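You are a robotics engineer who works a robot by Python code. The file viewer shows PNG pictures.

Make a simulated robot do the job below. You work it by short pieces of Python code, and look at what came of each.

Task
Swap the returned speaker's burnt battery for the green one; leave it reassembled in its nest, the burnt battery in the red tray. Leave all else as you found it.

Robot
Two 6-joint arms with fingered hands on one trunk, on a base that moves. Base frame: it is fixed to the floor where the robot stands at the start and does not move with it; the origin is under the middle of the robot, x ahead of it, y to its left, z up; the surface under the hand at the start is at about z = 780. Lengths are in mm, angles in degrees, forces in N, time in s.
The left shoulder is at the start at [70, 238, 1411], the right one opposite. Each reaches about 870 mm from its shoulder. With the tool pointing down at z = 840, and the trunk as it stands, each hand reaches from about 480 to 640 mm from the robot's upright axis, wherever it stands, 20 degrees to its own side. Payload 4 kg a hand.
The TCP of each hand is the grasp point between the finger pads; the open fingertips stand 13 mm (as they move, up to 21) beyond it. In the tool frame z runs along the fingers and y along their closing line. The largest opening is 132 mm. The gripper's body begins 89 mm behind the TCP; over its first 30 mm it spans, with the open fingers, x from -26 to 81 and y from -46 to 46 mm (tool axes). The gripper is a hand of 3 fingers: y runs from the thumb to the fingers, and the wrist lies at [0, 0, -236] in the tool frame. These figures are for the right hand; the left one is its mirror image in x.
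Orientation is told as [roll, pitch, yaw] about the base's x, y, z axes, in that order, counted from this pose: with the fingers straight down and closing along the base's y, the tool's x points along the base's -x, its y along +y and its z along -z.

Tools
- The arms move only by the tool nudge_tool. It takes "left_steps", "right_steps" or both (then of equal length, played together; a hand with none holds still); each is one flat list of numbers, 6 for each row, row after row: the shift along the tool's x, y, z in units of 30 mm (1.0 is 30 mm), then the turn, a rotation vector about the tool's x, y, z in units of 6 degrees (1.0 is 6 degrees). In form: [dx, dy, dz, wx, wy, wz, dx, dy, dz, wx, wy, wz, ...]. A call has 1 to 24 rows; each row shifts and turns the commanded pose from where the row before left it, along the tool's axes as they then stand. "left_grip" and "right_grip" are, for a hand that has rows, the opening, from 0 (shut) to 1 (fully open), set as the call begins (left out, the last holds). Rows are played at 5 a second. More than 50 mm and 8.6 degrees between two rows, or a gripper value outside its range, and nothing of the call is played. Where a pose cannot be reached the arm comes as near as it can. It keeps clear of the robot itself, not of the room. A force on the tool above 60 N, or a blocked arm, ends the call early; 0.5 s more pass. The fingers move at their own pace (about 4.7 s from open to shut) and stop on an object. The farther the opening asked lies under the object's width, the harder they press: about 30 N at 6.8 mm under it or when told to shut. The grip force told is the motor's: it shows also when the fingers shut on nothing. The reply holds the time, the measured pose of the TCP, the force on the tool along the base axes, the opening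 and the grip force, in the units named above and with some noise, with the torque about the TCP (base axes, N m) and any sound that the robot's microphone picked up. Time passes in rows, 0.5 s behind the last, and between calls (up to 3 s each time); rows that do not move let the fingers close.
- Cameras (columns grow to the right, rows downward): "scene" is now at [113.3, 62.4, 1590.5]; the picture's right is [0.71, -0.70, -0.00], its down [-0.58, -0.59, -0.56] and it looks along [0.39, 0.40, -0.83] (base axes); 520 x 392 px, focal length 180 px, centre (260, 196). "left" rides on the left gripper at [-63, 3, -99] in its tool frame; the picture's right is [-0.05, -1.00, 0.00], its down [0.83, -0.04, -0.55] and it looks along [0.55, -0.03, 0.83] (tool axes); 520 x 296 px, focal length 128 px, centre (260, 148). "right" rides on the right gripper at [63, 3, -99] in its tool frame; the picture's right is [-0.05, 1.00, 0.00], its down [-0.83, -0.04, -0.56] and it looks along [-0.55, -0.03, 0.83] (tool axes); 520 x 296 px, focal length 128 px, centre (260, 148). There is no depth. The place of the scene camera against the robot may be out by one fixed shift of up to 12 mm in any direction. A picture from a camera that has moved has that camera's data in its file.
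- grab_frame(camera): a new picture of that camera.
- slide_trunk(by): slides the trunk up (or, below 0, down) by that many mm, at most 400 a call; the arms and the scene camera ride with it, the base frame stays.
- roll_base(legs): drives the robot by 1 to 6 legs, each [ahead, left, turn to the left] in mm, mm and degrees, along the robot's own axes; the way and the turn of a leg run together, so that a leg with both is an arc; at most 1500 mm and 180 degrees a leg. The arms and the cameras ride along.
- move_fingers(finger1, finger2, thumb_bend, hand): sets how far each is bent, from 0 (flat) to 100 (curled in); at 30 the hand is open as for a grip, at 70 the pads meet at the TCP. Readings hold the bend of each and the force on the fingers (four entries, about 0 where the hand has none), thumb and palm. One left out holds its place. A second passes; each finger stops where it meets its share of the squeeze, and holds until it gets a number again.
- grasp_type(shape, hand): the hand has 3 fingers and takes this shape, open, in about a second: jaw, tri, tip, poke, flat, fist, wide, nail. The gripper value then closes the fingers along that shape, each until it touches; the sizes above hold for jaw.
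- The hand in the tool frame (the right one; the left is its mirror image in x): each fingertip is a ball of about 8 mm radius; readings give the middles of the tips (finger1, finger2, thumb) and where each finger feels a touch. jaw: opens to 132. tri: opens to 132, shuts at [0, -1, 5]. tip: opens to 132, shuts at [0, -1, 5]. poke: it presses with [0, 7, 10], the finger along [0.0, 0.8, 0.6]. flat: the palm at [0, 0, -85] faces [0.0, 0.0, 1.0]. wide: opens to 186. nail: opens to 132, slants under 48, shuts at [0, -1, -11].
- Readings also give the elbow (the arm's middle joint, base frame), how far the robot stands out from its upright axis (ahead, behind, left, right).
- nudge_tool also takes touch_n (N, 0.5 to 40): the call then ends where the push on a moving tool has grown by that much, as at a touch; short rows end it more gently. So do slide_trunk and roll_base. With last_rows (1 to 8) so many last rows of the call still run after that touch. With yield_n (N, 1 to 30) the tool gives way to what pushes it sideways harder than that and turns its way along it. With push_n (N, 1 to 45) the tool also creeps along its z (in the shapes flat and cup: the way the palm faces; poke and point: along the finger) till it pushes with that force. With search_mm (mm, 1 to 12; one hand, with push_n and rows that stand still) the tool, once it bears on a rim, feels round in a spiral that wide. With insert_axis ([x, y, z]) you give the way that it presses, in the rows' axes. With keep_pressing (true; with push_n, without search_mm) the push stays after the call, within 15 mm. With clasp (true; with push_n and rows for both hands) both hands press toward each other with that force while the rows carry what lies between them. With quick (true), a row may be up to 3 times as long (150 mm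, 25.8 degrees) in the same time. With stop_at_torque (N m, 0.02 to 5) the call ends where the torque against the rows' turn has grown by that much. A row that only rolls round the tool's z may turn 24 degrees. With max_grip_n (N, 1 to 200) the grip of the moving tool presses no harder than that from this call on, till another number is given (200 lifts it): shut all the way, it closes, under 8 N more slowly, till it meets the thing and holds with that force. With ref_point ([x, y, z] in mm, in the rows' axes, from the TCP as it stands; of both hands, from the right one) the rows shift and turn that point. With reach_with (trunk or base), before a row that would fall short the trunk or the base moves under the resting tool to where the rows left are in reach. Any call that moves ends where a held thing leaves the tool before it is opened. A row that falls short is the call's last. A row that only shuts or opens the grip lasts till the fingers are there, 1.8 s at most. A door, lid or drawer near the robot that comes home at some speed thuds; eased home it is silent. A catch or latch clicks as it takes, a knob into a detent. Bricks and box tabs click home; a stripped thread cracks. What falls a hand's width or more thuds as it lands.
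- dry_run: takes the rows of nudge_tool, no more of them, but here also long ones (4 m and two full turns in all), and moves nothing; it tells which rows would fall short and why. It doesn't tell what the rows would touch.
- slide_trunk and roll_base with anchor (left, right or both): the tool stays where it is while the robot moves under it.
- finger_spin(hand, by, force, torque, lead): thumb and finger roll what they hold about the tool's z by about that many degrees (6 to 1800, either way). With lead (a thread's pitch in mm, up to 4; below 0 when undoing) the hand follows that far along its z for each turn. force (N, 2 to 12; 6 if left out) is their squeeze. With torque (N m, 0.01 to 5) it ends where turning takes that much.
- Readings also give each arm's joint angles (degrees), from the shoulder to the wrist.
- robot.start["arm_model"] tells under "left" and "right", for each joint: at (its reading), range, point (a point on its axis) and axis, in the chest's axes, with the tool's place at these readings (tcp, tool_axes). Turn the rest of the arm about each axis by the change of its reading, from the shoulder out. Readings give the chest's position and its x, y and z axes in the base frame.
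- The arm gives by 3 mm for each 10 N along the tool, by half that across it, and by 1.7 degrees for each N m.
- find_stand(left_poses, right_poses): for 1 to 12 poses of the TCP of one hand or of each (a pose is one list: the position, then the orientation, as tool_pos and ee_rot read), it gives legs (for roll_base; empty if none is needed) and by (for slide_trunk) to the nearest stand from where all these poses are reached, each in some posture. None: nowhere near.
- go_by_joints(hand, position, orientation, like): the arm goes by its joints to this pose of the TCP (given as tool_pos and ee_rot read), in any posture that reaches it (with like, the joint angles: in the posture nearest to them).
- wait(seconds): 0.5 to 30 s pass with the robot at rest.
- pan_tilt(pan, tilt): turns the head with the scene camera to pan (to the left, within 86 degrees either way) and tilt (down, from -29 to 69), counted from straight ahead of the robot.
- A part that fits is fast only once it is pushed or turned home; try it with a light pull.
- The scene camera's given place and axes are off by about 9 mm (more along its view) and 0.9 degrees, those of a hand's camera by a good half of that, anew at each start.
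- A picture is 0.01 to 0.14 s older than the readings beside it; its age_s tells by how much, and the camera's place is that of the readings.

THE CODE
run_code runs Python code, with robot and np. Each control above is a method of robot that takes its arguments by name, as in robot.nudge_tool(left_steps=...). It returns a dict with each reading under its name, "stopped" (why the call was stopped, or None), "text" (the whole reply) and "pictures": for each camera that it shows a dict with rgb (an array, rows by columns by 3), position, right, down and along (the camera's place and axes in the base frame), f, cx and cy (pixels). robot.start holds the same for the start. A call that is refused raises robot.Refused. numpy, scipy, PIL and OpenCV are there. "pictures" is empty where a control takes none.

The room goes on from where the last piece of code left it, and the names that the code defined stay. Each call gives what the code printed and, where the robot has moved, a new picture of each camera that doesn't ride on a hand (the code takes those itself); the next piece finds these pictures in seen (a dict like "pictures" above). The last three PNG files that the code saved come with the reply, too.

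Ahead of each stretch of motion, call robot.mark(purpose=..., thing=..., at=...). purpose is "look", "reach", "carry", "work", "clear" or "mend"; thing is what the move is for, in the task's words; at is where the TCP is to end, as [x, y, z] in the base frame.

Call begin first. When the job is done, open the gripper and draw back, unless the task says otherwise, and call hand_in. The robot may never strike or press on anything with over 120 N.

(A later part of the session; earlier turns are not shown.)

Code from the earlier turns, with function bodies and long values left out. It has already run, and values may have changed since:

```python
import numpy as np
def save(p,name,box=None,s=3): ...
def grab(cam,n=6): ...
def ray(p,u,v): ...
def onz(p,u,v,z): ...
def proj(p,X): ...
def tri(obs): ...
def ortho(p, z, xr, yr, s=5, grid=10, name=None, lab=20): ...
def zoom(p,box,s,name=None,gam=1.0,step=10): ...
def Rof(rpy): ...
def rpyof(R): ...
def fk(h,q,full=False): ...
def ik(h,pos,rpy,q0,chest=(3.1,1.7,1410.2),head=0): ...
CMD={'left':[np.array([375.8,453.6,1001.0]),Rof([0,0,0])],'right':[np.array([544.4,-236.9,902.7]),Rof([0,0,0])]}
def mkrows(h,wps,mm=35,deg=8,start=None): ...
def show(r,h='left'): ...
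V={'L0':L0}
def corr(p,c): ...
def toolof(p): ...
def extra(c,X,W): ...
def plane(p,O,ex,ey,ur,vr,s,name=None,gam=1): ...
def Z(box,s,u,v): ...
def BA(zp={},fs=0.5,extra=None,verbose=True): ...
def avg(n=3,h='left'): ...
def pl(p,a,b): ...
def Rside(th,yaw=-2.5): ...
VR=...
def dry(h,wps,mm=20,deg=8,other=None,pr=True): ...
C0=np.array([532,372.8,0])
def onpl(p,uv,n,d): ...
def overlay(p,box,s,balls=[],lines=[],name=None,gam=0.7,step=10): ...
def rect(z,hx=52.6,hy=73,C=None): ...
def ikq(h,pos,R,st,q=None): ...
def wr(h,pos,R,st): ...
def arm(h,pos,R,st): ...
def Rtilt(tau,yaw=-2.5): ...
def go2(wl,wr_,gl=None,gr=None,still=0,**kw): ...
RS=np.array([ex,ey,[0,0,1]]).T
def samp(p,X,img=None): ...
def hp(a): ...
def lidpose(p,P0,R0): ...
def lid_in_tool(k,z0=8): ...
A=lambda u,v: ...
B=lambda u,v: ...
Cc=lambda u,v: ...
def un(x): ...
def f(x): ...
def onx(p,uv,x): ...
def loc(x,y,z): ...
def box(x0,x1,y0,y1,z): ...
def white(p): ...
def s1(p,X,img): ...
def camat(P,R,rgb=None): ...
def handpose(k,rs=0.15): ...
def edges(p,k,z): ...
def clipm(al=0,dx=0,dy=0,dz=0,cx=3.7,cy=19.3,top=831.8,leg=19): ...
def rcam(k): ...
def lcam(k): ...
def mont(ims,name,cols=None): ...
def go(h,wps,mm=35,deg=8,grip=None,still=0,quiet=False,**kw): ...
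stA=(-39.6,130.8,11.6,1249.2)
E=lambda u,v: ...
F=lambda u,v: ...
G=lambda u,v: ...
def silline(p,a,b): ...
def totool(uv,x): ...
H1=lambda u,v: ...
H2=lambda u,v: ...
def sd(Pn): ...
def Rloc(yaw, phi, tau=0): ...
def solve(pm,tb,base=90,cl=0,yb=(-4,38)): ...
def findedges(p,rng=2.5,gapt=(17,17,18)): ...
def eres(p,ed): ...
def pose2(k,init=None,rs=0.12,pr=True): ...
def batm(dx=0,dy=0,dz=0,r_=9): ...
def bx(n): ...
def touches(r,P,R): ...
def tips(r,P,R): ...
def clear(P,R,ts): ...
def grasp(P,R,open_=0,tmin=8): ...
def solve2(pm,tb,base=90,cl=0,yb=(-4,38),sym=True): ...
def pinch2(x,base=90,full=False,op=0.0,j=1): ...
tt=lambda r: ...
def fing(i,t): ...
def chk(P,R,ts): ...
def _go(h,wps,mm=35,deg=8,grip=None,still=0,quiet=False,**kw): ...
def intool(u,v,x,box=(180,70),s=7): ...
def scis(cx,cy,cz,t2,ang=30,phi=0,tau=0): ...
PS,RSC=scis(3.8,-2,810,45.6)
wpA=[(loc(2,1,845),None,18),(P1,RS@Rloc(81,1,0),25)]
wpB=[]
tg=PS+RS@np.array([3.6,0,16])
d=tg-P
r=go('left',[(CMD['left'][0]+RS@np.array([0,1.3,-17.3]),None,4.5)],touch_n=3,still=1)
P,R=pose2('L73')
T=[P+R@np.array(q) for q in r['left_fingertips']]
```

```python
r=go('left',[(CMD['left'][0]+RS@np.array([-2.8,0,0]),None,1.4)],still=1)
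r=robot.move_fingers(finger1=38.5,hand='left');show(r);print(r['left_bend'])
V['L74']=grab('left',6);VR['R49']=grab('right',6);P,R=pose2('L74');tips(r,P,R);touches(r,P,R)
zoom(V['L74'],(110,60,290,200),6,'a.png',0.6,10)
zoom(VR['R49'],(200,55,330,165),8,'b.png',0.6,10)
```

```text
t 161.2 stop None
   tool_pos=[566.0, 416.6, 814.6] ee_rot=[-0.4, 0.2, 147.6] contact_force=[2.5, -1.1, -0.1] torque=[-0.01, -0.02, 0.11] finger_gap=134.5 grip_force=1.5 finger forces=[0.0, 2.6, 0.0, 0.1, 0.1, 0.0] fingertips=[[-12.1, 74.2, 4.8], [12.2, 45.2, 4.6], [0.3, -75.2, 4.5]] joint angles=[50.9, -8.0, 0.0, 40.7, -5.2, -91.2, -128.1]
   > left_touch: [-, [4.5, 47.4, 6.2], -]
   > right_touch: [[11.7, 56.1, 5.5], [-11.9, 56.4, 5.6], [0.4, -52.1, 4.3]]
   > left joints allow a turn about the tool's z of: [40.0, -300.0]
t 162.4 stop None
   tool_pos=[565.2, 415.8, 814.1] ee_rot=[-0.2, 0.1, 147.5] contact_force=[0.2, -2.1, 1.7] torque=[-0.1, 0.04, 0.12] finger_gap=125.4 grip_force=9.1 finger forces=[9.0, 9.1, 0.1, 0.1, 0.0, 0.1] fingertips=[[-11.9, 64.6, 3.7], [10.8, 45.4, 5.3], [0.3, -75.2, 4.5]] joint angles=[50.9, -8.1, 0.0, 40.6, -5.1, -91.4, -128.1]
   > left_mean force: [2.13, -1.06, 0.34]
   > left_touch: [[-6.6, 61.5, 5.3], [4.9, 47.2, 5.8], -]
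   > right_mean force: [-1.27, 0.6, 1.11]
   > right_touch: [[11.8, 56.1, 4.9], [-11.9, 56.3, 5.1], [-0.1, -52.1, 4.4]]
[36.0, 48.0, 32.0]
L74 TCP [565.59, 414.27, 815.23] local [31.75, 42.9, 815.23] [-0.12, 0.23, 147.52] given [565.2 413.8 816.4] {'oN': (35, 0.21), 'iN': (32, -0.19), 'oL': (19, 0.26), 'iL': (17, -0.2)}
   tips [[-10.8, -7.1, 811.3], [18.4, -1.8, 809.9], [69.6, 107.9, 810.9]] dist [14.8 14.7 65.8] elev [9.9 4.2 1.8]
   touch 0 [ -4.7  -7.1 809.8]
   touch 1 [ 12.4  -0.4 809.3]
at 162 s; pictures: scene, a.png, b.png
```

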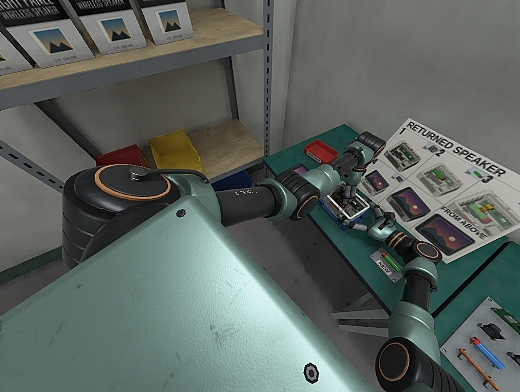

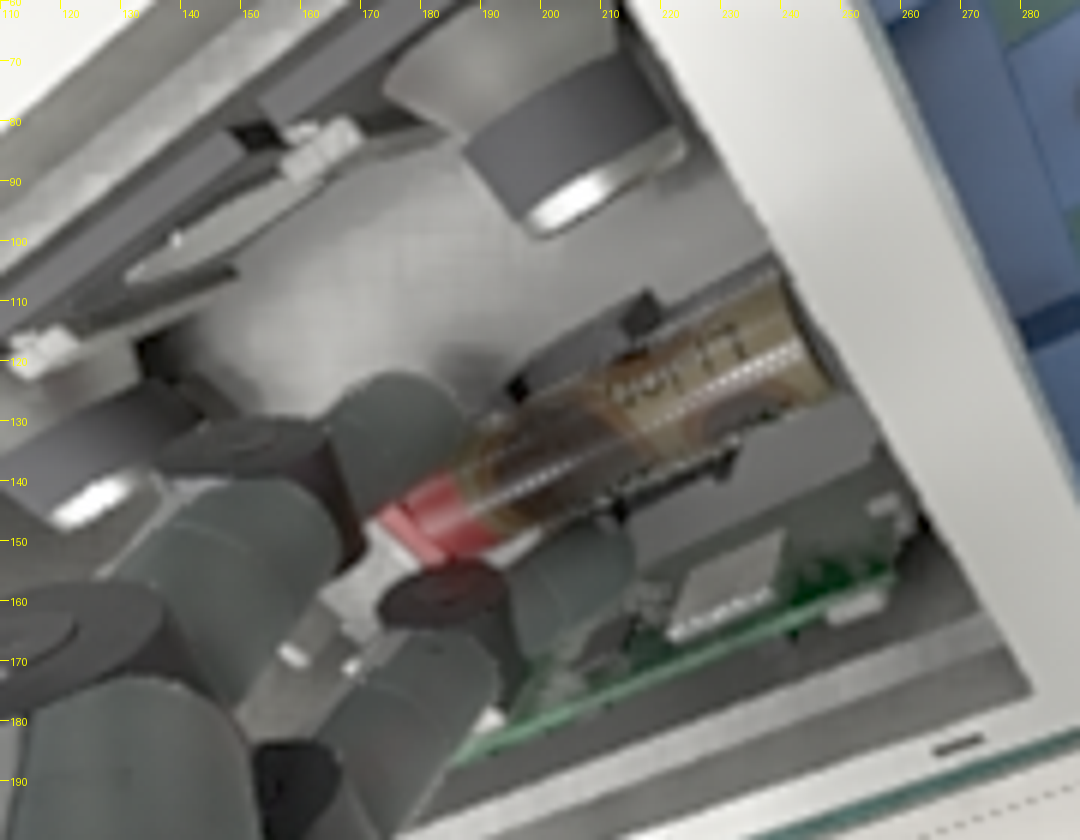

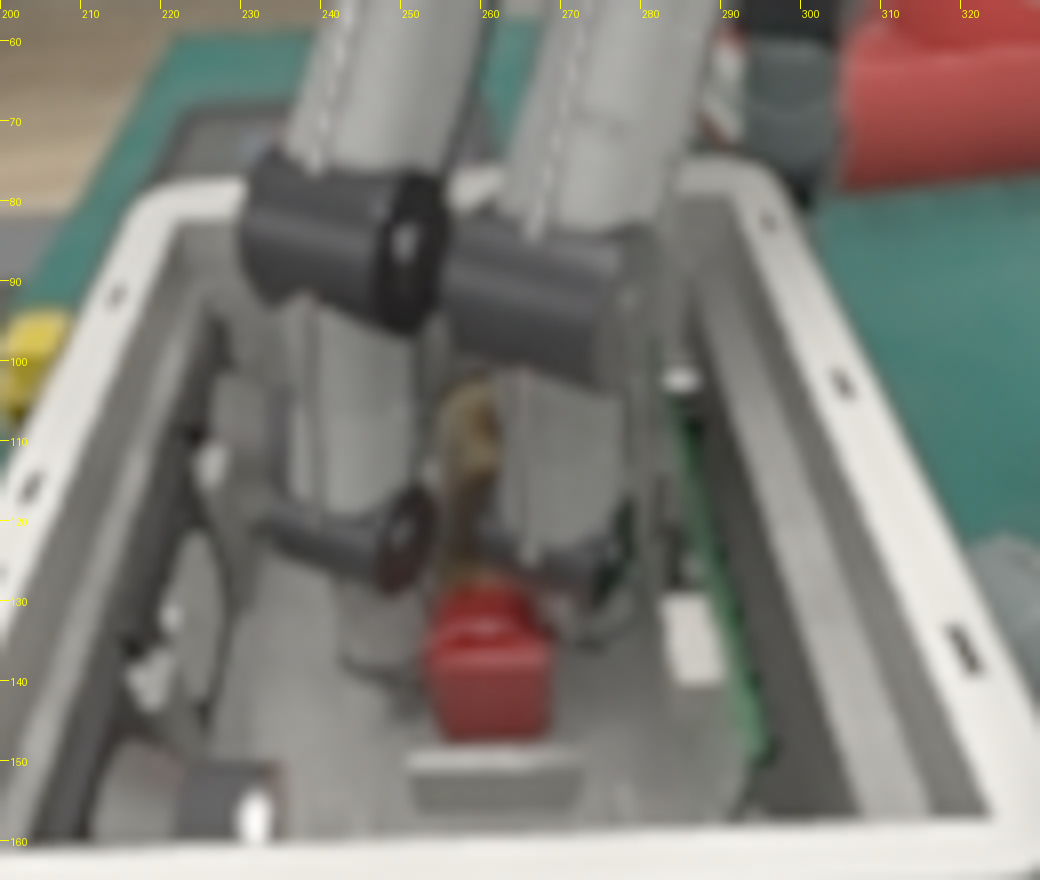

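```python
r=robot.move_fingers(finger1=40,hand='left');show(r);print(r['left_bend'])
robot.mark(purpose='work',thing='burnt battery',at=[float(v) for v in CMD['left'][0]+[0,0,12]])
r=go('left',[(CMD['left'][0]+RS@np.array([0.5,-0.5,6]),None,1.5)],still=2)
V['L75']=grab('left',6);VR['R50']=grab('right',6);P,R=pose2('L75');tips(r,P,R);touches(r,P,R)
zoom(V['L75'],(110,60,290,200),6,'a.png',0.6,10)
zoom(VR['R50'],(200,55,330,165),8,'b.png',0.6,10)
```

```text
t 163.3 stop None
   tool_pos=[566.7, 417.3, 814.9] ee_rot=[-0.3, 0.2, 147.5] contact_force=[1.3, -0.4, 1.1] torque=[-0.08, 0.05, 0.11] finger_gap=125.9 grip_force=9.2 finger forces=[7.8, 10.6, 0.0, 0.0, 0.1, 0.0] fingertips=[[-11.8, 65.9, 2.8], [12.0, 45.2, 6.0], [0.3, -75.2, 4.5]] joint angles=[51.0, -8.0, 0.0, 40.5, -5.1, -91.3, -128.1]
   > left_mean force: [0.75, -2.23, 1.61]
   > left_touch: [[-6.8, 63.0, 6.4], [5.2, 50.2, 7.0], -]
   > right_mean force: [-1.07, 1.61, 1.03]
   > right_touch: [[12.1, 56.2, 5.0], [-11.2, 56.1, 4.9], [0.5, -52.0, 3.8]]
[35.0, 47.0, 32.0]
t 164.8 stop None
   tool_pos=[565.9, 416.5, 817.4] ee_rot=[-0.8, 0.2, 147.4] contact_force=[2.0, 0.1, -4.5] torque=[0.17, -0.15, 0.11] finger_gap=125.7 grip_force=8.8 finger forces=[7.6, 9.9, 0.0, 0.0, 0.0, 0.0] fingertips=[[-11.8, 65.9, 2.8], [11.8, 46.0, 5.9], [0.3, -75.2, 4.5]] joint angles=[50.5, -8.3, 0.0, 42.2, -5.8, -92.1, -128.1]
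   > left_mean force: [1.9, 0.3, -3.84]
   > left_touch: [[-6.8, 63.0, 5.3], [6.2, 51.7, 8.5], -]
   > right_mean force: [-1.76, -0.22, 1.98]
   > right_touch: [[12.0, 56.1, 5.5], [-12.5, 55.6, 5.1], [-0.2, -52.2, 4.3]]
   > left joints allow a turn about the tool's z of: [40.0, -300.0]
L75 TCP [566.63, 415.87, 818.87] local [32.72, 44.54, 818.87] [-0.78, 0.12, 147.39] given [566.3 415.5 819.4] {'oN': (37, 0.17), 'iN': (33, -0.2), 'oL': (19, 0.15), 'iL': (18, -0.22)}
   tips [[-10.5, -6.5, 815.1], [19.9, -1.1, 812.4], [70.7, 109.5, 815.4]] dist [15.7 16.5 67.3] elev [23.9 12.5  5.6]
   touch 0 [ -4.7  -6.5 812.7]
   touch 1 [ 12.2  -3.2 809.7]
at 165 s; pictures: scene, a.png, b.png
```

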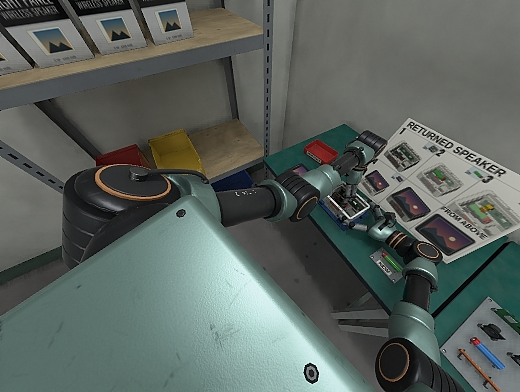

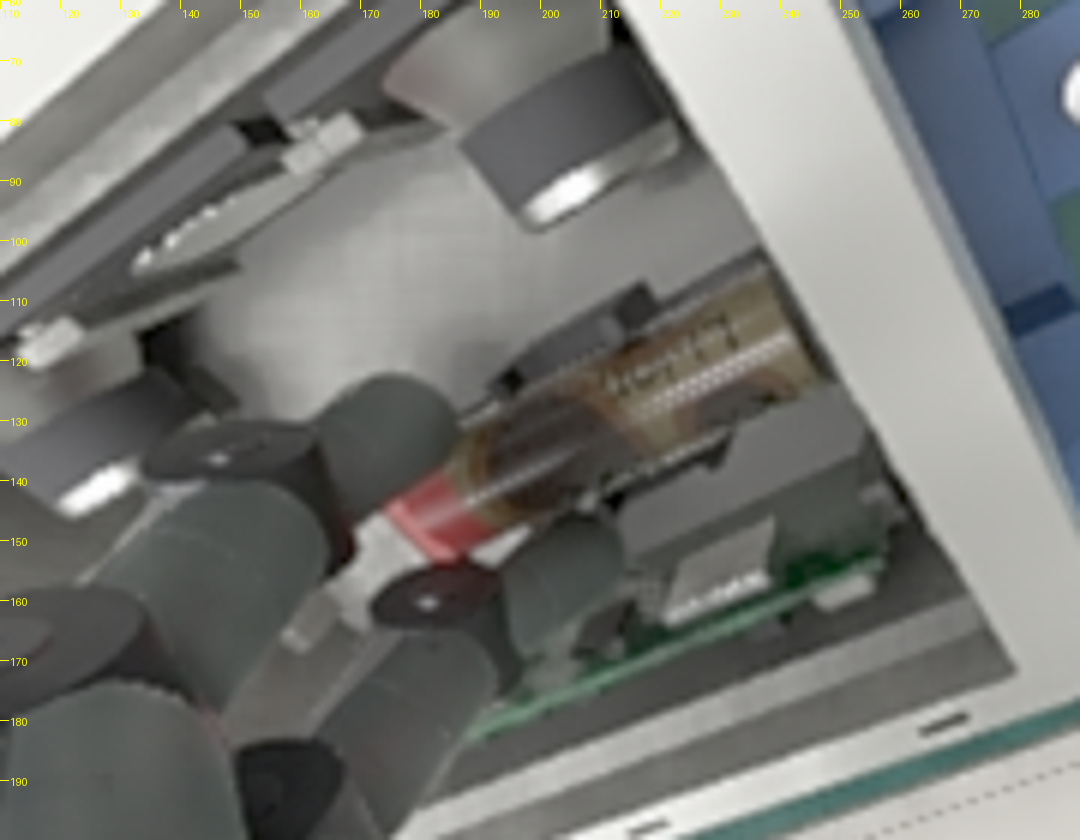

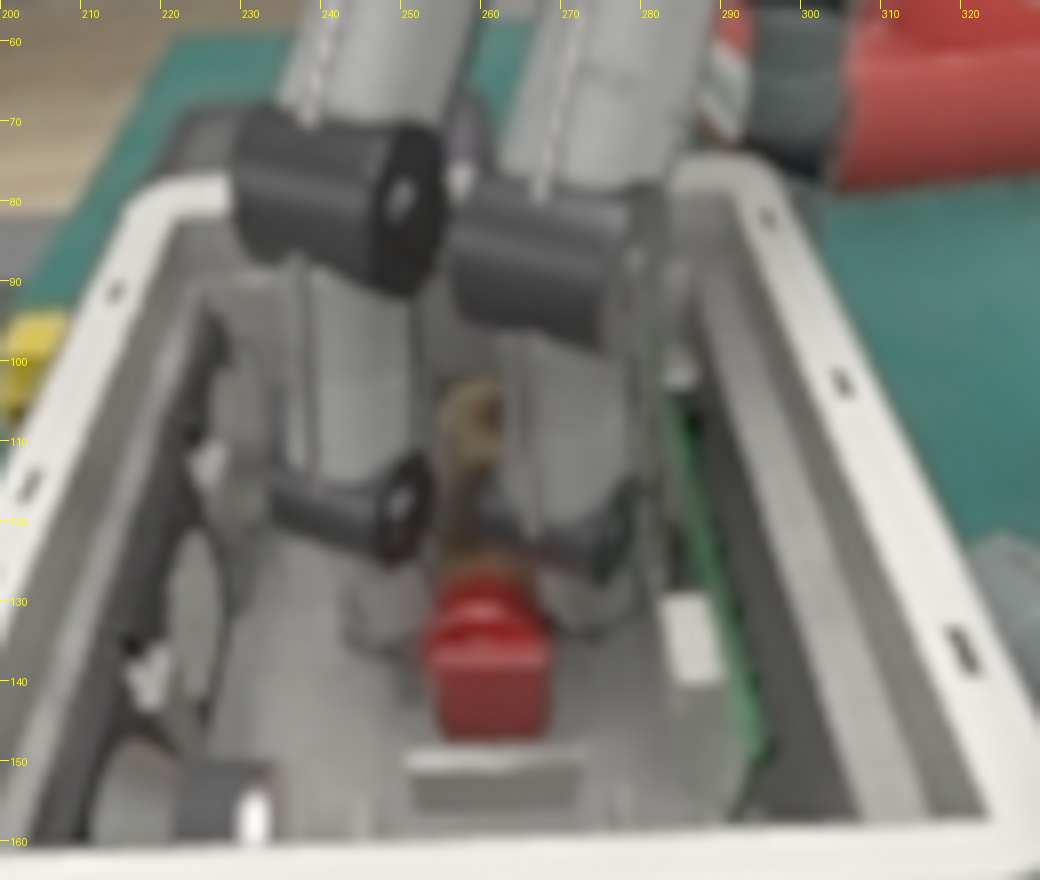

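```python
r=go('left',[(CMD['left'][0]+RS@np.array([0.5,0,4]),None,1.4)],still=2)
V['L76']=grab('left',6);VR['R51']=grab('right',6);P,R=pose2('L76');tips(r,P,R);touches(r,P,R)
zoom(V['L76'],(110,60,290,200),6,'a.png',0.6,10)
zoom(VR['R51'],(200,55,330,165),8,'b.png',0.6,10)
```

```text
t 165.9 stop None
   tool_pos=[568.4, 417.3, 822.5] ee_rot=[-0.8, 0.2, 147.4] contact_force=[0.4, -0.8, -4.4] torque=[0.22, -0.15, 0.07] finger_gap=125.7 grip_force=9.2 finger forces=[8.4, 10.0, 0.0, 0.0, 0.0, 0.1] fingertips=[[-11.8, 65.9, 2.8], [11.8, 46.0, 5.9], [0.3, -75.2, 4.5]] joint angles=[50.6, -8.2, 0.0, 42.7, -5.8, -92.7, -128.2]
   > left_mean force: [1.01, -0.81, -4.06]
   > left_touch: [[-7.3, 63.2, 5.3], [7.5, 53.4, 8.5], -]
   > right_mean force: [-1.19, 0.02, 2.04]
   > right_touch: [[12.0, 55.4, 5.3], [-12.3, 56.4, 5.3], [-0.4, -52.6, 4.4]]
   > left joints allow a turn about the tool's z of: [40.0, -300.0]
L76 TCP [566.76, 416.33, 822.33] local [32.82, 45.0, 822.33] [-0.67, 0.07, 147.4] given [566.7 416.4 823. ] {'oN': (38, 0.16), 'iN': (34, -0.18), 'oL': (20, 0.14), 'iL': (18, -0.2)}
   tips [[-10.4, -6.1, 818.7], [20.0, -0.7, 815.9], [70.8, 110.0, 818.7]] dist [17.3 17.7 67.8] elev [35.  23.7  8.4]
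   touch 0 [ -5.1  -6.  816.3]
   touch 1 [ 12.6  -4.9 813.2]
at 166 s; pictures: scene, a.png, b.png
```

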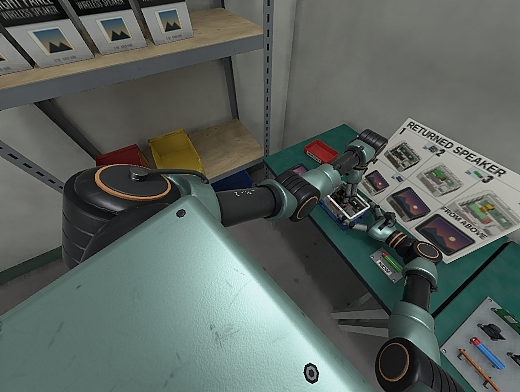

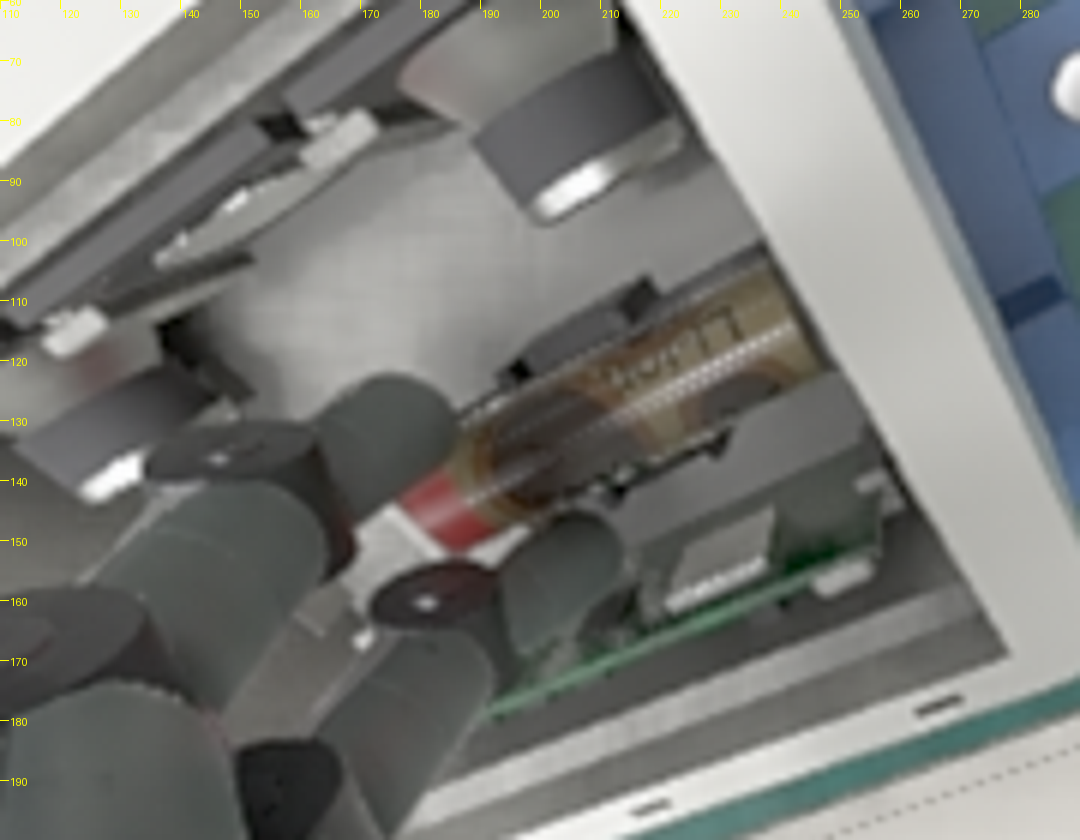

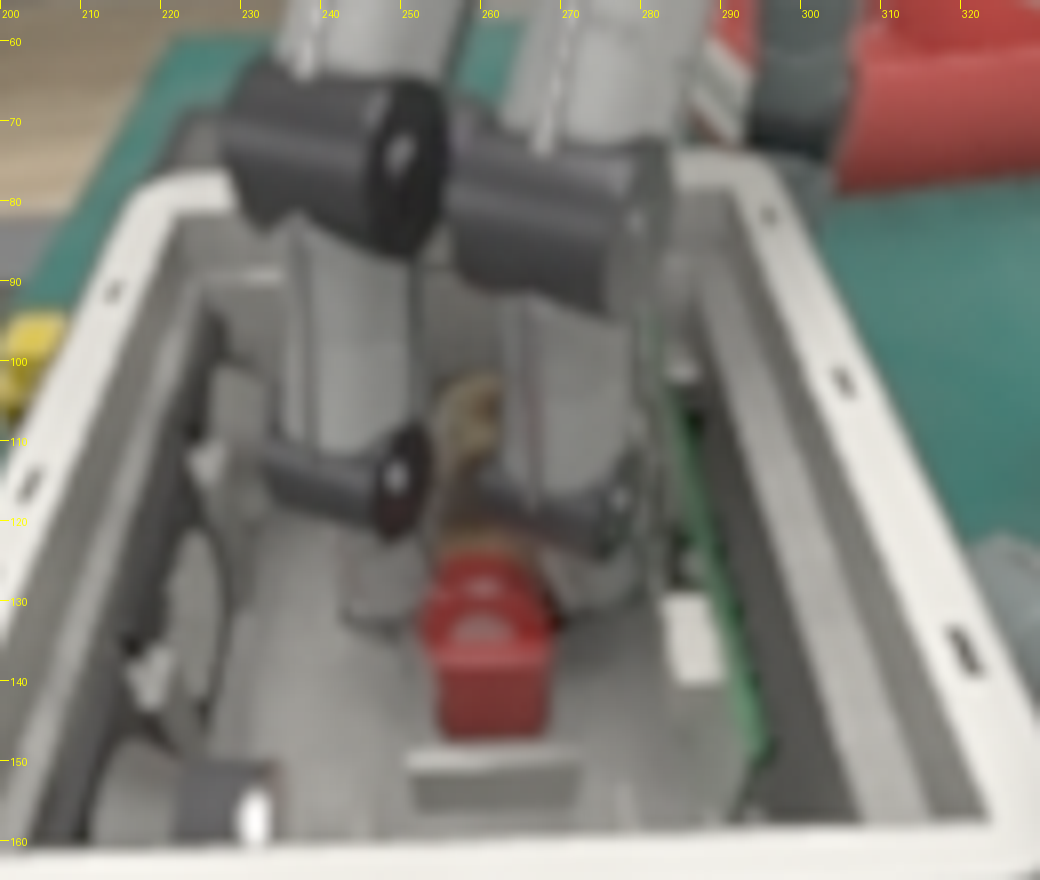

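```python
robot.mark(purpose='work',thing='burnt battery',at=[float(v) for v in CMD['left'][0]+[0,0,12]])
r=go('left',[(CMD['left'][0]+RS@np.array([0,1,12]),None,2)],still=2)
V['L77']=grab('left',6);VR['R52']=grab('right',6);P,R=pose2('L77');tips(r,P,R);touches(r,P,R)
zoom(V['L77'],(110,60,290,200),6,'a.png',0.6,10)
zoom(VR['R52'],(200,55,330,165),8,'b.png',0.6,10)
```

```text
t 167.5 stop stopped in row 7 (left hand): the held thing left the tool; the commanded pose is now the measured one
   tool_pos=[567.7, 418.2, 835.1] ee_rot=[-0.5, 0.2, 147.3] contact_force=[0.6, 0.1, -0.6] torque=[0.01, 0.0, -0.03] finger_gap=111.4 grip_force=0.0 finger forces=[0.0, 0.0, 0.0, 0.0, 0.0, 0.0] fingertips=[[-11.8, 51.7, 5.1], [12.3, 39.1, 3.7], [0.3, -75.2, 4.5]] joint angles=[50.8, -8.1, 0.0, 44.5, -5.3, -95.1, -128.6]
   > right_touch: [[12.0, 56.4, 5.1], [-11.9, 55.9, 4.8], [0.6, -52.4, 3.8]]
   > left joints allow a turn about the tool's z of: [40.0, -300.0]
   > stopped in row 7 (left hand): the held thing left the tool; the commanded pose is now the measured one
L77 TCP [565.73, 417.54, 835.52] local [31.75, 46.17, 835.52] [-0.22, 0.07, 147.58] given [565.3 418.2 835.9] {'oN': (46, 0.14), 'iN': (38, -0.16), 'oL': (22, 0.18), 'iL': (20, -0.16)}
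   tips [[-4.3, 7.3, 830.2], [22.9, 6.2, 831.7], [69.5, 111.2, 831.3]] dist [22.9 29.8 69.5] elev [69.4 50.1 18.9]
at 167 s; pictures: scene, a.png, b.png
```

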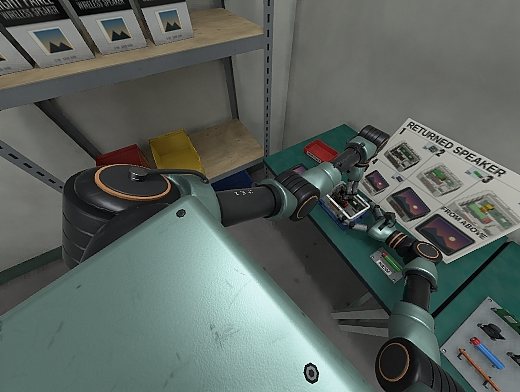

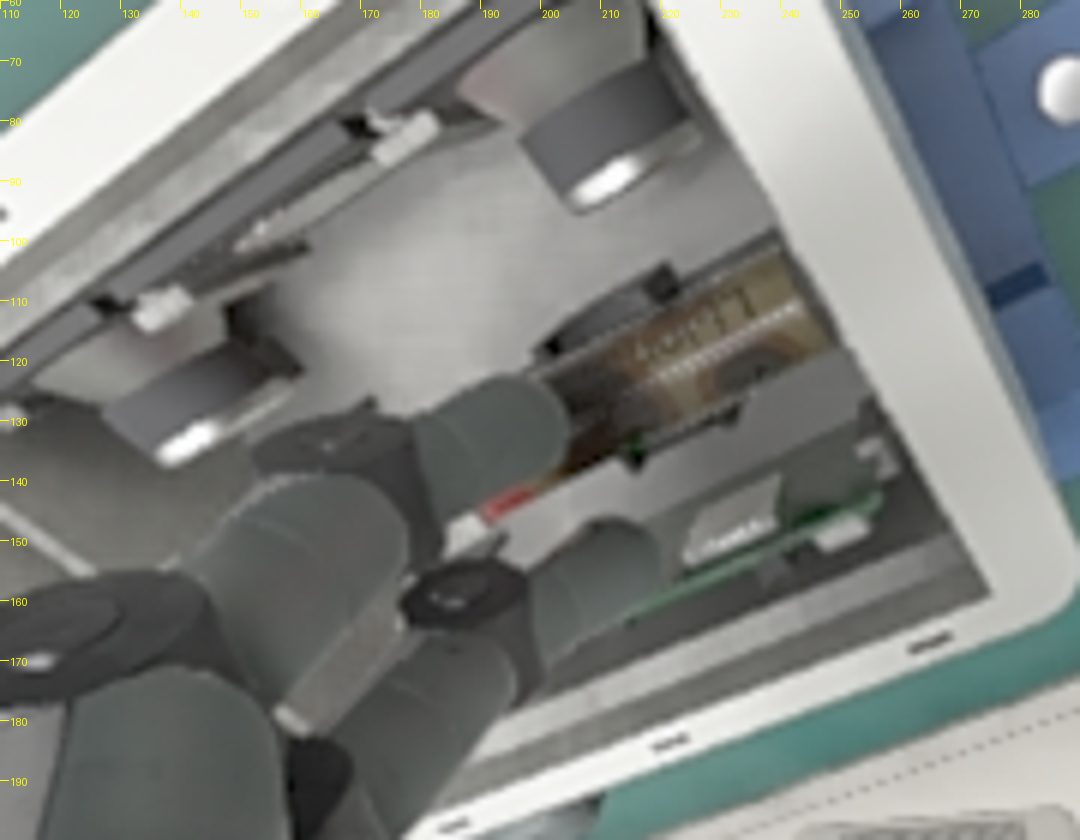

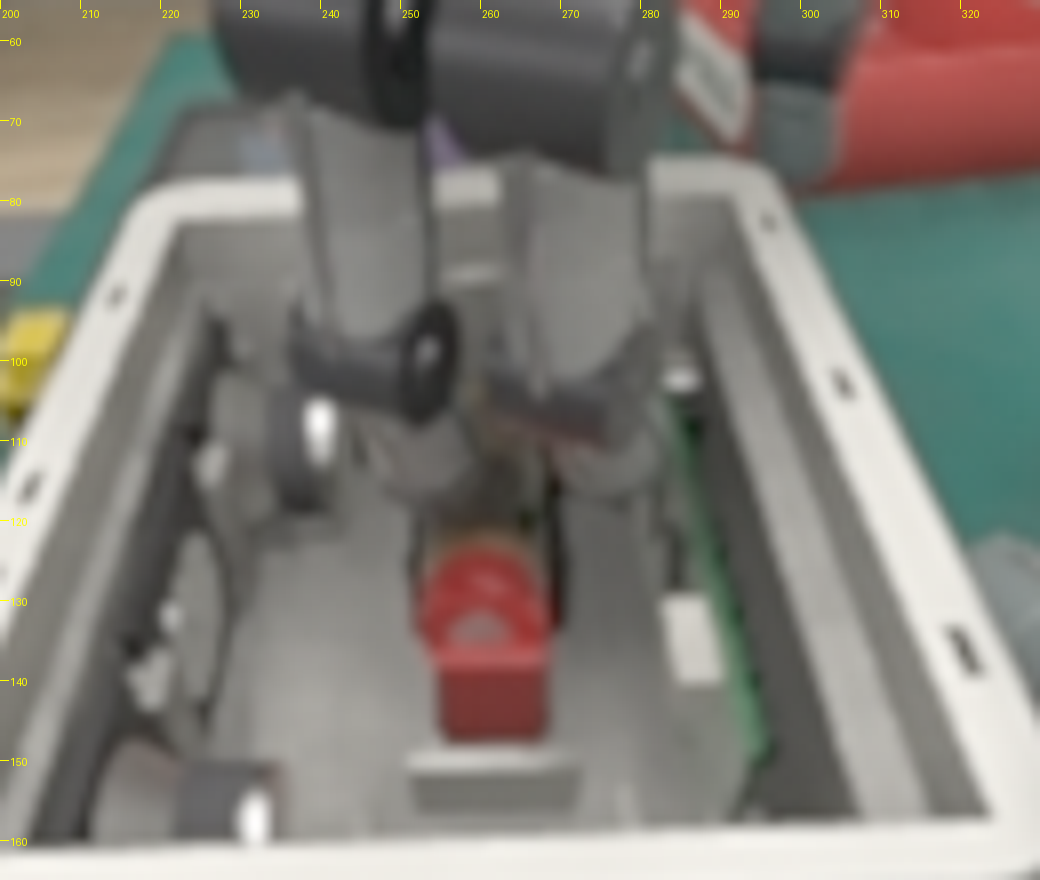

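```python
def batm2(z0,z1,y0=-14,L=65,x0=3.8,x1=3.8,r_=9,ss=(0,9.5,65)):
    a=np.array([x1-x0,0,z1-z0]);a[1]=np.sqrt(L*L-a@a);a/=L;u=np.cross(a,[0,0,1]);u/=np.linalg.norm(u);v=np.cross(u,a);o=np.array([x0,y0,z0])
    t=np.linspace(0,2*np.pi,33)
    return [[loc(*(o+s*a+r_*(np.cos(q)*u+np.sin(q)*v))) for q in t] for s in ss]
V['L78']=grab('left',10);VR['R53']=grab('right',10);P,R=pose2('L78')
ims=[]
for k,z0,z1 in (('L71',808.8,808.8),('L72',808.8,808.8),('L76',814.3,808.8),('L78',814.8,808.8)):
    ims.append(overlay(lcam(k),(165,80,265,165),6,[],batm2(z0,z1,ss=(0,9.5,35,55,65)),None,0.6))
mont(ims,'a.png',2)
ims=[]
for k,z0,z1 in (('R46',808.8,808.8),('R50',811,808.8),('R51',814.3,808.8),('R53',814.8,808.8)):
    ims.append(overlay(rcam(k),(235,95,285,150),10,[],batm2(z0,z1),None,0.6))
mont(ims,'b.png',2)
```

```text
L78 TCP [565.73, 417.54, 835.51] local [31.74, 46.17, 835.51] [-0.23, 0.07, 147.58] given [565.3 418.2 835.9] {'oN': (46, 0.14), 'iN': (38, -0.16), 'oL': (22, 0.18), 'iL': (20, -0.16)}
at 167 s; pictures: a.png, b.png
```

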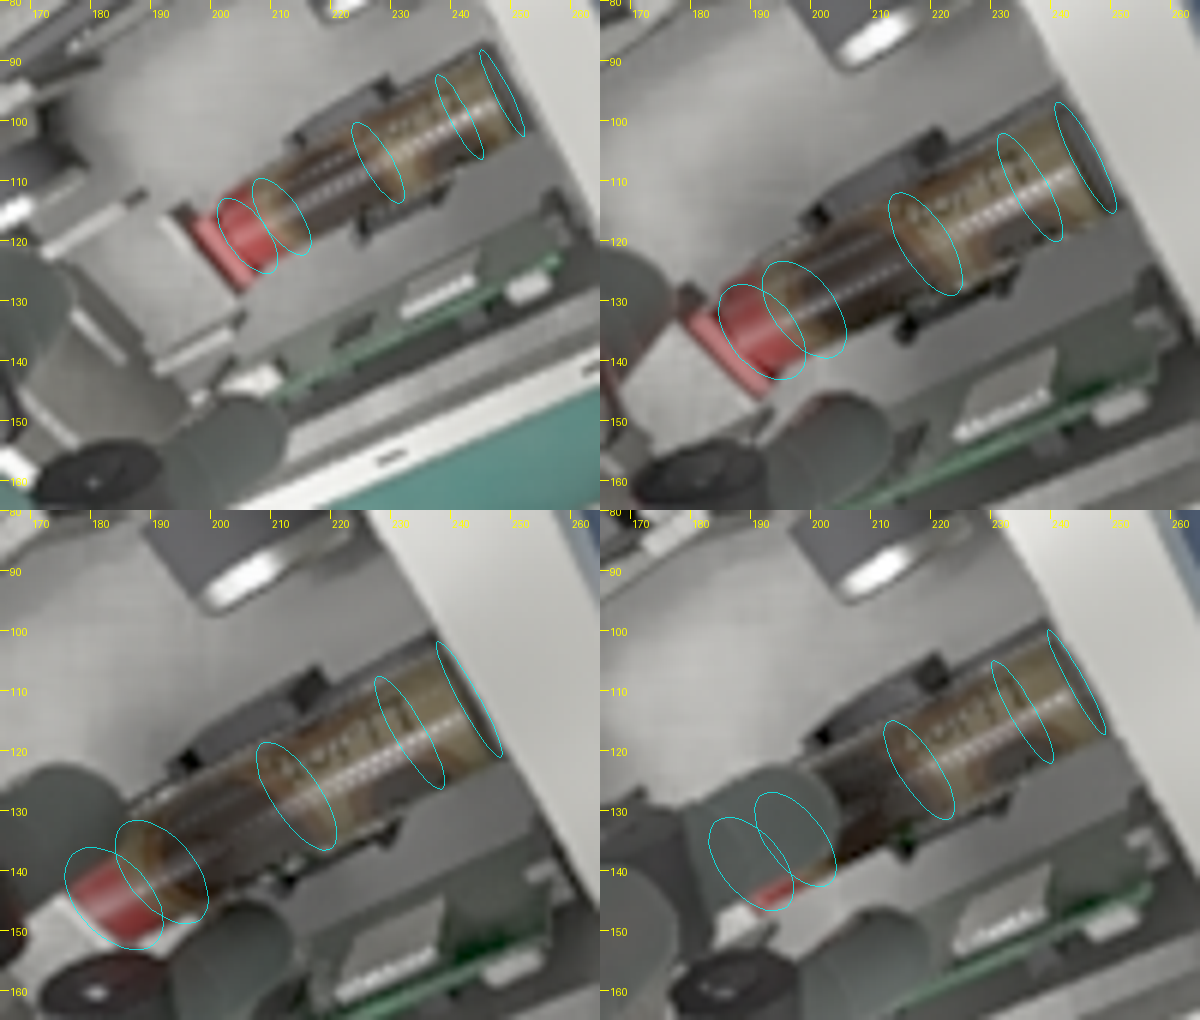

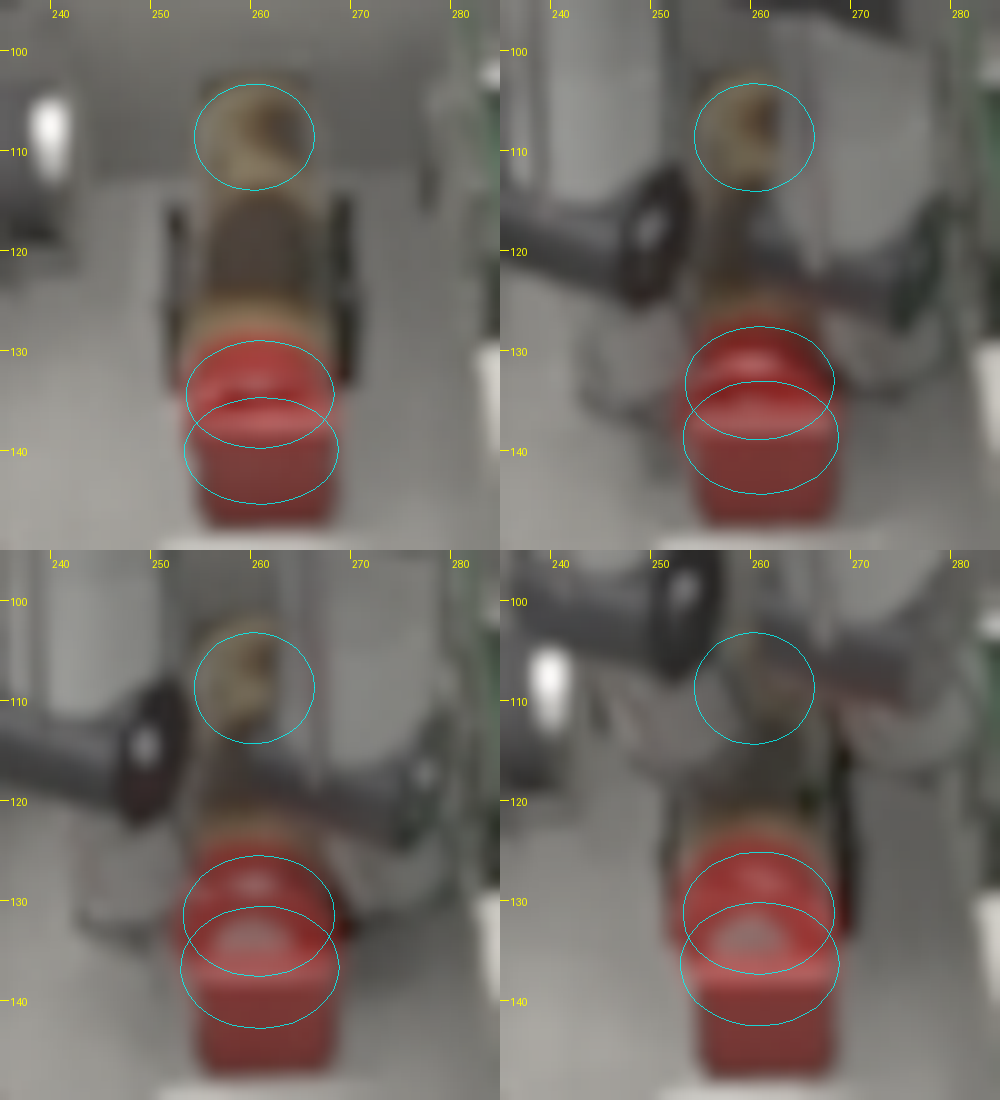

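```python
RSC=RS@Rloc(180-36,0,0)
PS=loc(23.0,0.5,811.5)-RSC@np.array([12,45.3,5]);print(PS,RS.T@(PS-C0),arm('left',PS,RSC,stA))
robot.mark(purpose='mend',thing='burnt battery',at=[float(v) for v in PS])
r=robot.move_fingers(finger1=30,finger2=47.5,hand='left');show(r)
CMD['left']=[P.copy(),R.copy()]
r=go('left',[(PS+[0,0,17],RSC,4)],deg=3,still=1,max_grip_n=60)
V['L79']=grab('left',6);P,R=pose2('L79');tips(r,P,R)
d=loc(23.0,0.5,811.5)-(P+R@np.array([12,r['left_fingertips'][1][1],5]));print(d)
```

```text
[573.8 415.2 816.5] [ 39.9  44.2 816.5] [628.3  55.7  -7.7  11.7]
t 168.7 stop None
   tool_pos=[567.8, 417.9, 835.0] ee_rot=[-0.5, 0.2, 147.3] contact_force=[0.2, 0.1, -0.1] torque=[0.0, 0.01, -0.03] finger_gap=132.3 grip_force=0.0 finger forces=[0.1, 0.0, 0.1, 0.0, 0.0, 0.0] fingertips=[[-12.2, 72.4, 5.7], [12.0, 44.6, 4.8], [0.3, -75.2, 4.5]] joint angles=[50.8, -8.1, 0.0, 44.6, -5.4, -95.1, -128.6]
   > left_mean force: [-0.08, 0.21, -0.22]
   > right_mean force: [-0.46, -0.32, 1.08]
   > right_touch: [[12.2, 56.7, 4.3], [-11.2, 56.1, 5.0], [0.4, -52.3, 4.6]]
t 169.9 stop None
   tool_pos=[574.4, 415.8, 832.8] ee_rot=[-0.3, -0.1, 141.1] contact_force=[0.3, 0.0, -0.3] torque=[-0.02, 0.01, -0.01] finger_gap=134.7 grip_force=0.0 finger forces=[0.0, 0.1, 0.0, 0.1, 0.0, 0.0] fingertips=[[-12.1, 73.9, 5.8], [12.0, 44.6, 4.8], [0.3, -75.2, 4.5]] joint angles=[54.0, -8.2, 0.0, 38.2, -5.0, -92.3, -134.1]
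   > right_touch: [[11.3, 56.3, 4.4], [-11.7, 56.4, 5.6], [-0.3, -52.2, 5.2]]
   > left joints allow a turn about the tool's z of: [30.0, -300.0]
L79 TCP [574.21, 415.21, 834.38] local [40.32, 44.21, 834.38] [-0.08, -0.22, 141.31] given [574.  415.5 833.9] {'oN': (39, 0.13), 'iN': (35, -0.12), 'oL': (26, 0.08), 'iL': (24, -0.09)}
   tips [[-13.1, -8.3, 828.5], [23.7, 1.1, 829.5], [85.0, 104.7, 830.0]] dist [26.  28.7 83.9] elev [49.4 46.1 14.6]
[ -0.7  -0.6 -17.8]
at 170 s; pictures: scene
```

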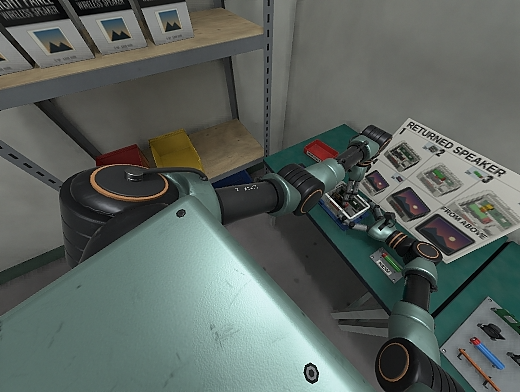

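```python
r=go('left',[(CMD['left'][0]+[-0.7,-0.6,-3],None,4.5),(CMD['left'][0]+d,None,4)],touch_n=3.5,still=1)
V['L80']=grab('left',6);VR['R54']=grab('right',6);P,R=pose2('L80');tips(r,P,R);touches(r,P,R)
zoom(V['L80'],(110,60,290,200),6,'a.png',0.6,10)
zoom(VR['R54'],(200,55,330,165),8,'b.png',0.6,10)
```

```text
t 172.3 stop None
   tool_pos=[573.4, 415.4, 815.9] ee_rot=[-0.2, -0.1, 141.1] contact_force=[-1.0, -0.2, 0.5] torque=[-0.04, 0.03, 0.0] finger_gap=133.8 grip_force=1.0 finger forces=[1.1, 0.7, 0.0, 0.0, 0.0, 0.0] fingertips=[[-12.3, 72.2, 6.4], [12.0, 44.6, 4.8], [0.3, -75.2, 4.5]] joint angles=[54.3, -8.1, 0.0, 34.6, -4.8, -89.0, -133.9]
   > left_touch: [[-5.7, 68.8, 0.8], [5.1, 51.7, 3.5], -]
   > right_touch: [[11.6, 55.8, 4.9], [-12.0, 56.1, 5.3], [0.0, -52.0, 4.1]]
   > left joints allow a turn about the tool's z of: [30.0, -300.0]
L80 TCP [573.8, 414.71, 818.27] local [39.94, 43.7, 818.27] [-0.04, -0.11, 141.29] given [572.9 415.  817.5] {'oN': (31, 0.13), 'iN': (31, -0.12), 'oL': (18, 0.11), 'iL': (21, -0.08)}
   tips [[-12.6, -7.3, 811.8], [23.3, 0.6, 813.4], [84.6, 104.2, 813.8]] dist [16.7 20.  80.9] elev [10.5 13.3  3.6]
   touch 0 [ -5.3  -8.5 817.4]
   touch 1 [ 13.5  -1.  814.7]
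at 172 s; pictures: scene, a.png, b.png
```

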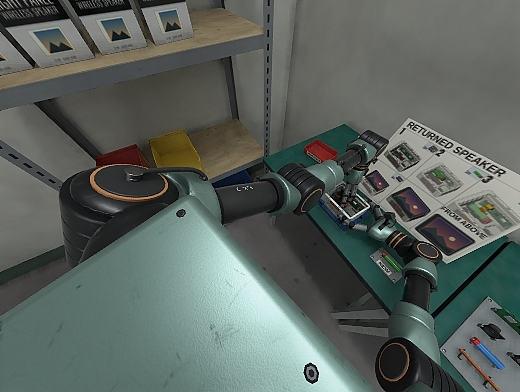

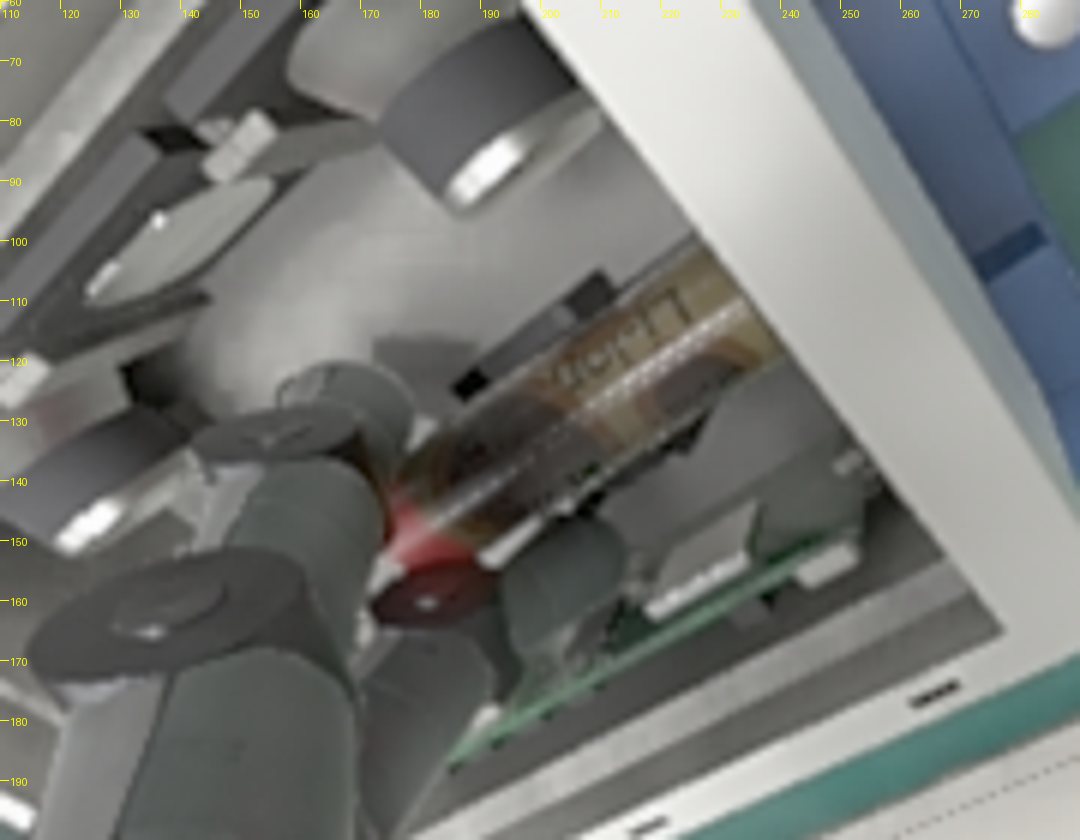

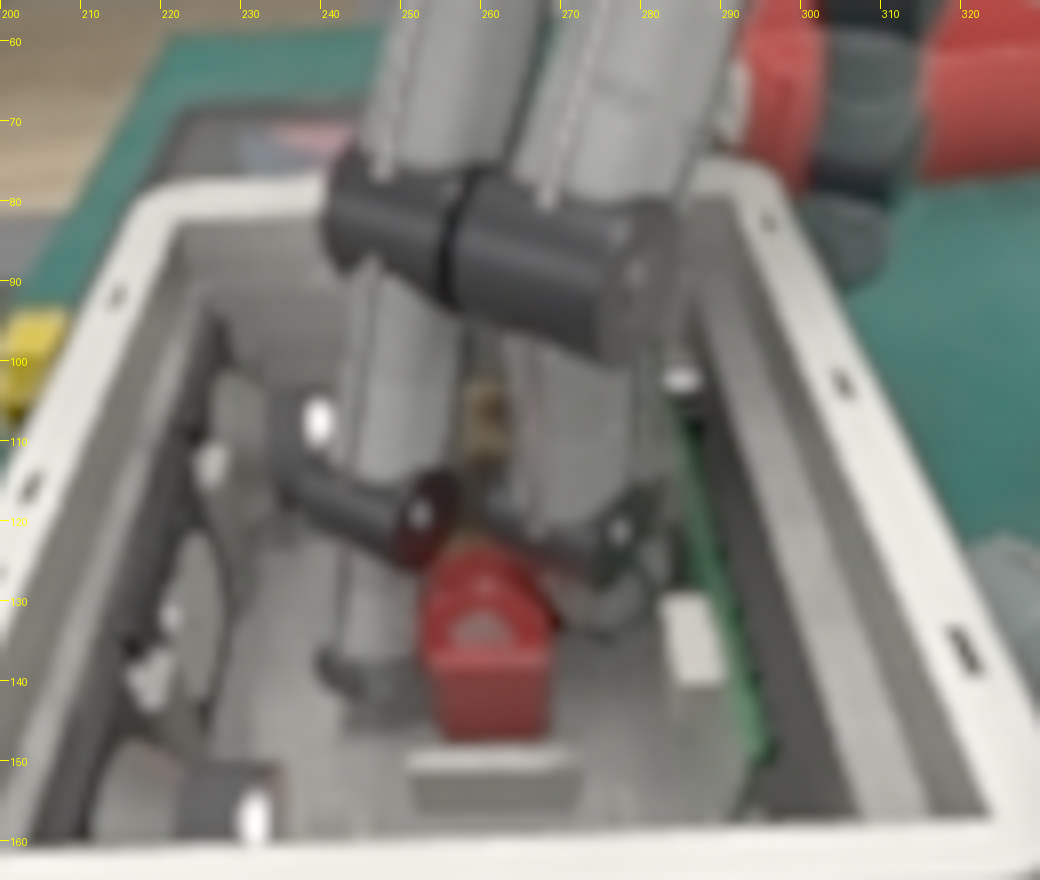

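```python
r=go('left',[(CMD['left'][0]+RS@np.array([-0.4,0,-3]),None,1.5)],still=1)
r=robot.move_fingers(finger1=37,hand='left');show(r);print(r['left_bend'])
V['L81']=grab('left',6);VR['R55']=grab('right',6);P,R=pose2('L81');tips(r,P,R);touches(r,P,R)
zoom(V['L81'],(110,60,290,200),6,'a.png',0.6,10)
zoom(VR['R55'],(200,55,330,165),8,'b.png',0.6,10)
```

```text
t 172.9 stop stopped in row 2 (left hand): the held thing left the tool; the commanded pose is now the measured one
   tool_pos=[573.4, 415.3, 815.7] ee_rot=[-0.3, 0.0, 141.2] contact_force=[1.2, 0.2, 1.9] torque=[-0.04, 0.03, 0.08] finger_gap=137.0 grip_force=0.7 finger forces=[0.0, 1.6, 0.0, 0.0, 0.0, 0.1] fingertips=[[-11.8, 75.8, 4.2], [12.1, 46.7, 5.2], [0.3, -75.2, 4.5]] joint angles=[54.1, -8.1, 0.0, 34.9, -4.9, -89.0, -133.8]
   > left_touch: [-, [6.2, 52.6, 1.3], -]
   > right_touch: [[12.4, 55.8, 4.6], [-11.9, 56.2, 4.7], [0.6, -51.6, 3.6]]
   > left joints allow a turn about the tool's z of: [30.0, -300.0]
   > stopped in row 2 (left hand): the held thing left the tool; the commanded pose is now the measured one
t 174.0 stop None
   tool_pos=[572.2, 414.0, 814.0] ee_rot=[0.1, -0.1, 141.4] contact_force=[-1.9, -3.1, -0.1] torque=[0.0, 0.0, 0.07] finger_gap=127.5 grip_force=4.7 finger forces=[5.4, 3.8, 0.0, 0.0, 0.0, 0.0] fingertips=[[-11.8, 67.2, 3.2], [12.0, 42.5, 3.3], [0.3, -75.2, 4.5]] joint angles=[54.0, -8.1, 0.0, 35.0, -4.9, -89.1, -133.7]
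   > left_mean force: [0.32, -1.04, 0.89]
   > left_touch: [[-6.3, 64.5, 2.1], [6.3, 52.7, -2.9], -]
   > right_mean force: [-0.75, 0.52, 0.65]
   > right_touch: [[12.2, 55.8, 4.9], [-12.4, 56.5, 5.5], [-0.1, -51.6, 3.9]]
[34.0, 49.0, 32.0]
L81 TCP [572.46, 413.04, 816.36] local [38.67, 41.97, 816.36] [0.11, -0.2, 141.43] given [572.4 413.9 814.4] {'oN': (31, 0.12), 'iN': (30, -0.12), 'oL': (17, 0.08), 'iL': (20, -0.07)}
   tips [[-10.4, -5.4, 813.3], [23.3, 0.6, 813.1], [83.2, 102.6, 811.7]] dist [15.  20.  79.4] elev [17.7 12.4  2.1]
   touch 0 [ -4.4  -6.5 814.4]
   touch 1 [ 12.7  -4.3 819.3]
at 174 s; pictures: scene, a.png, b.png
```

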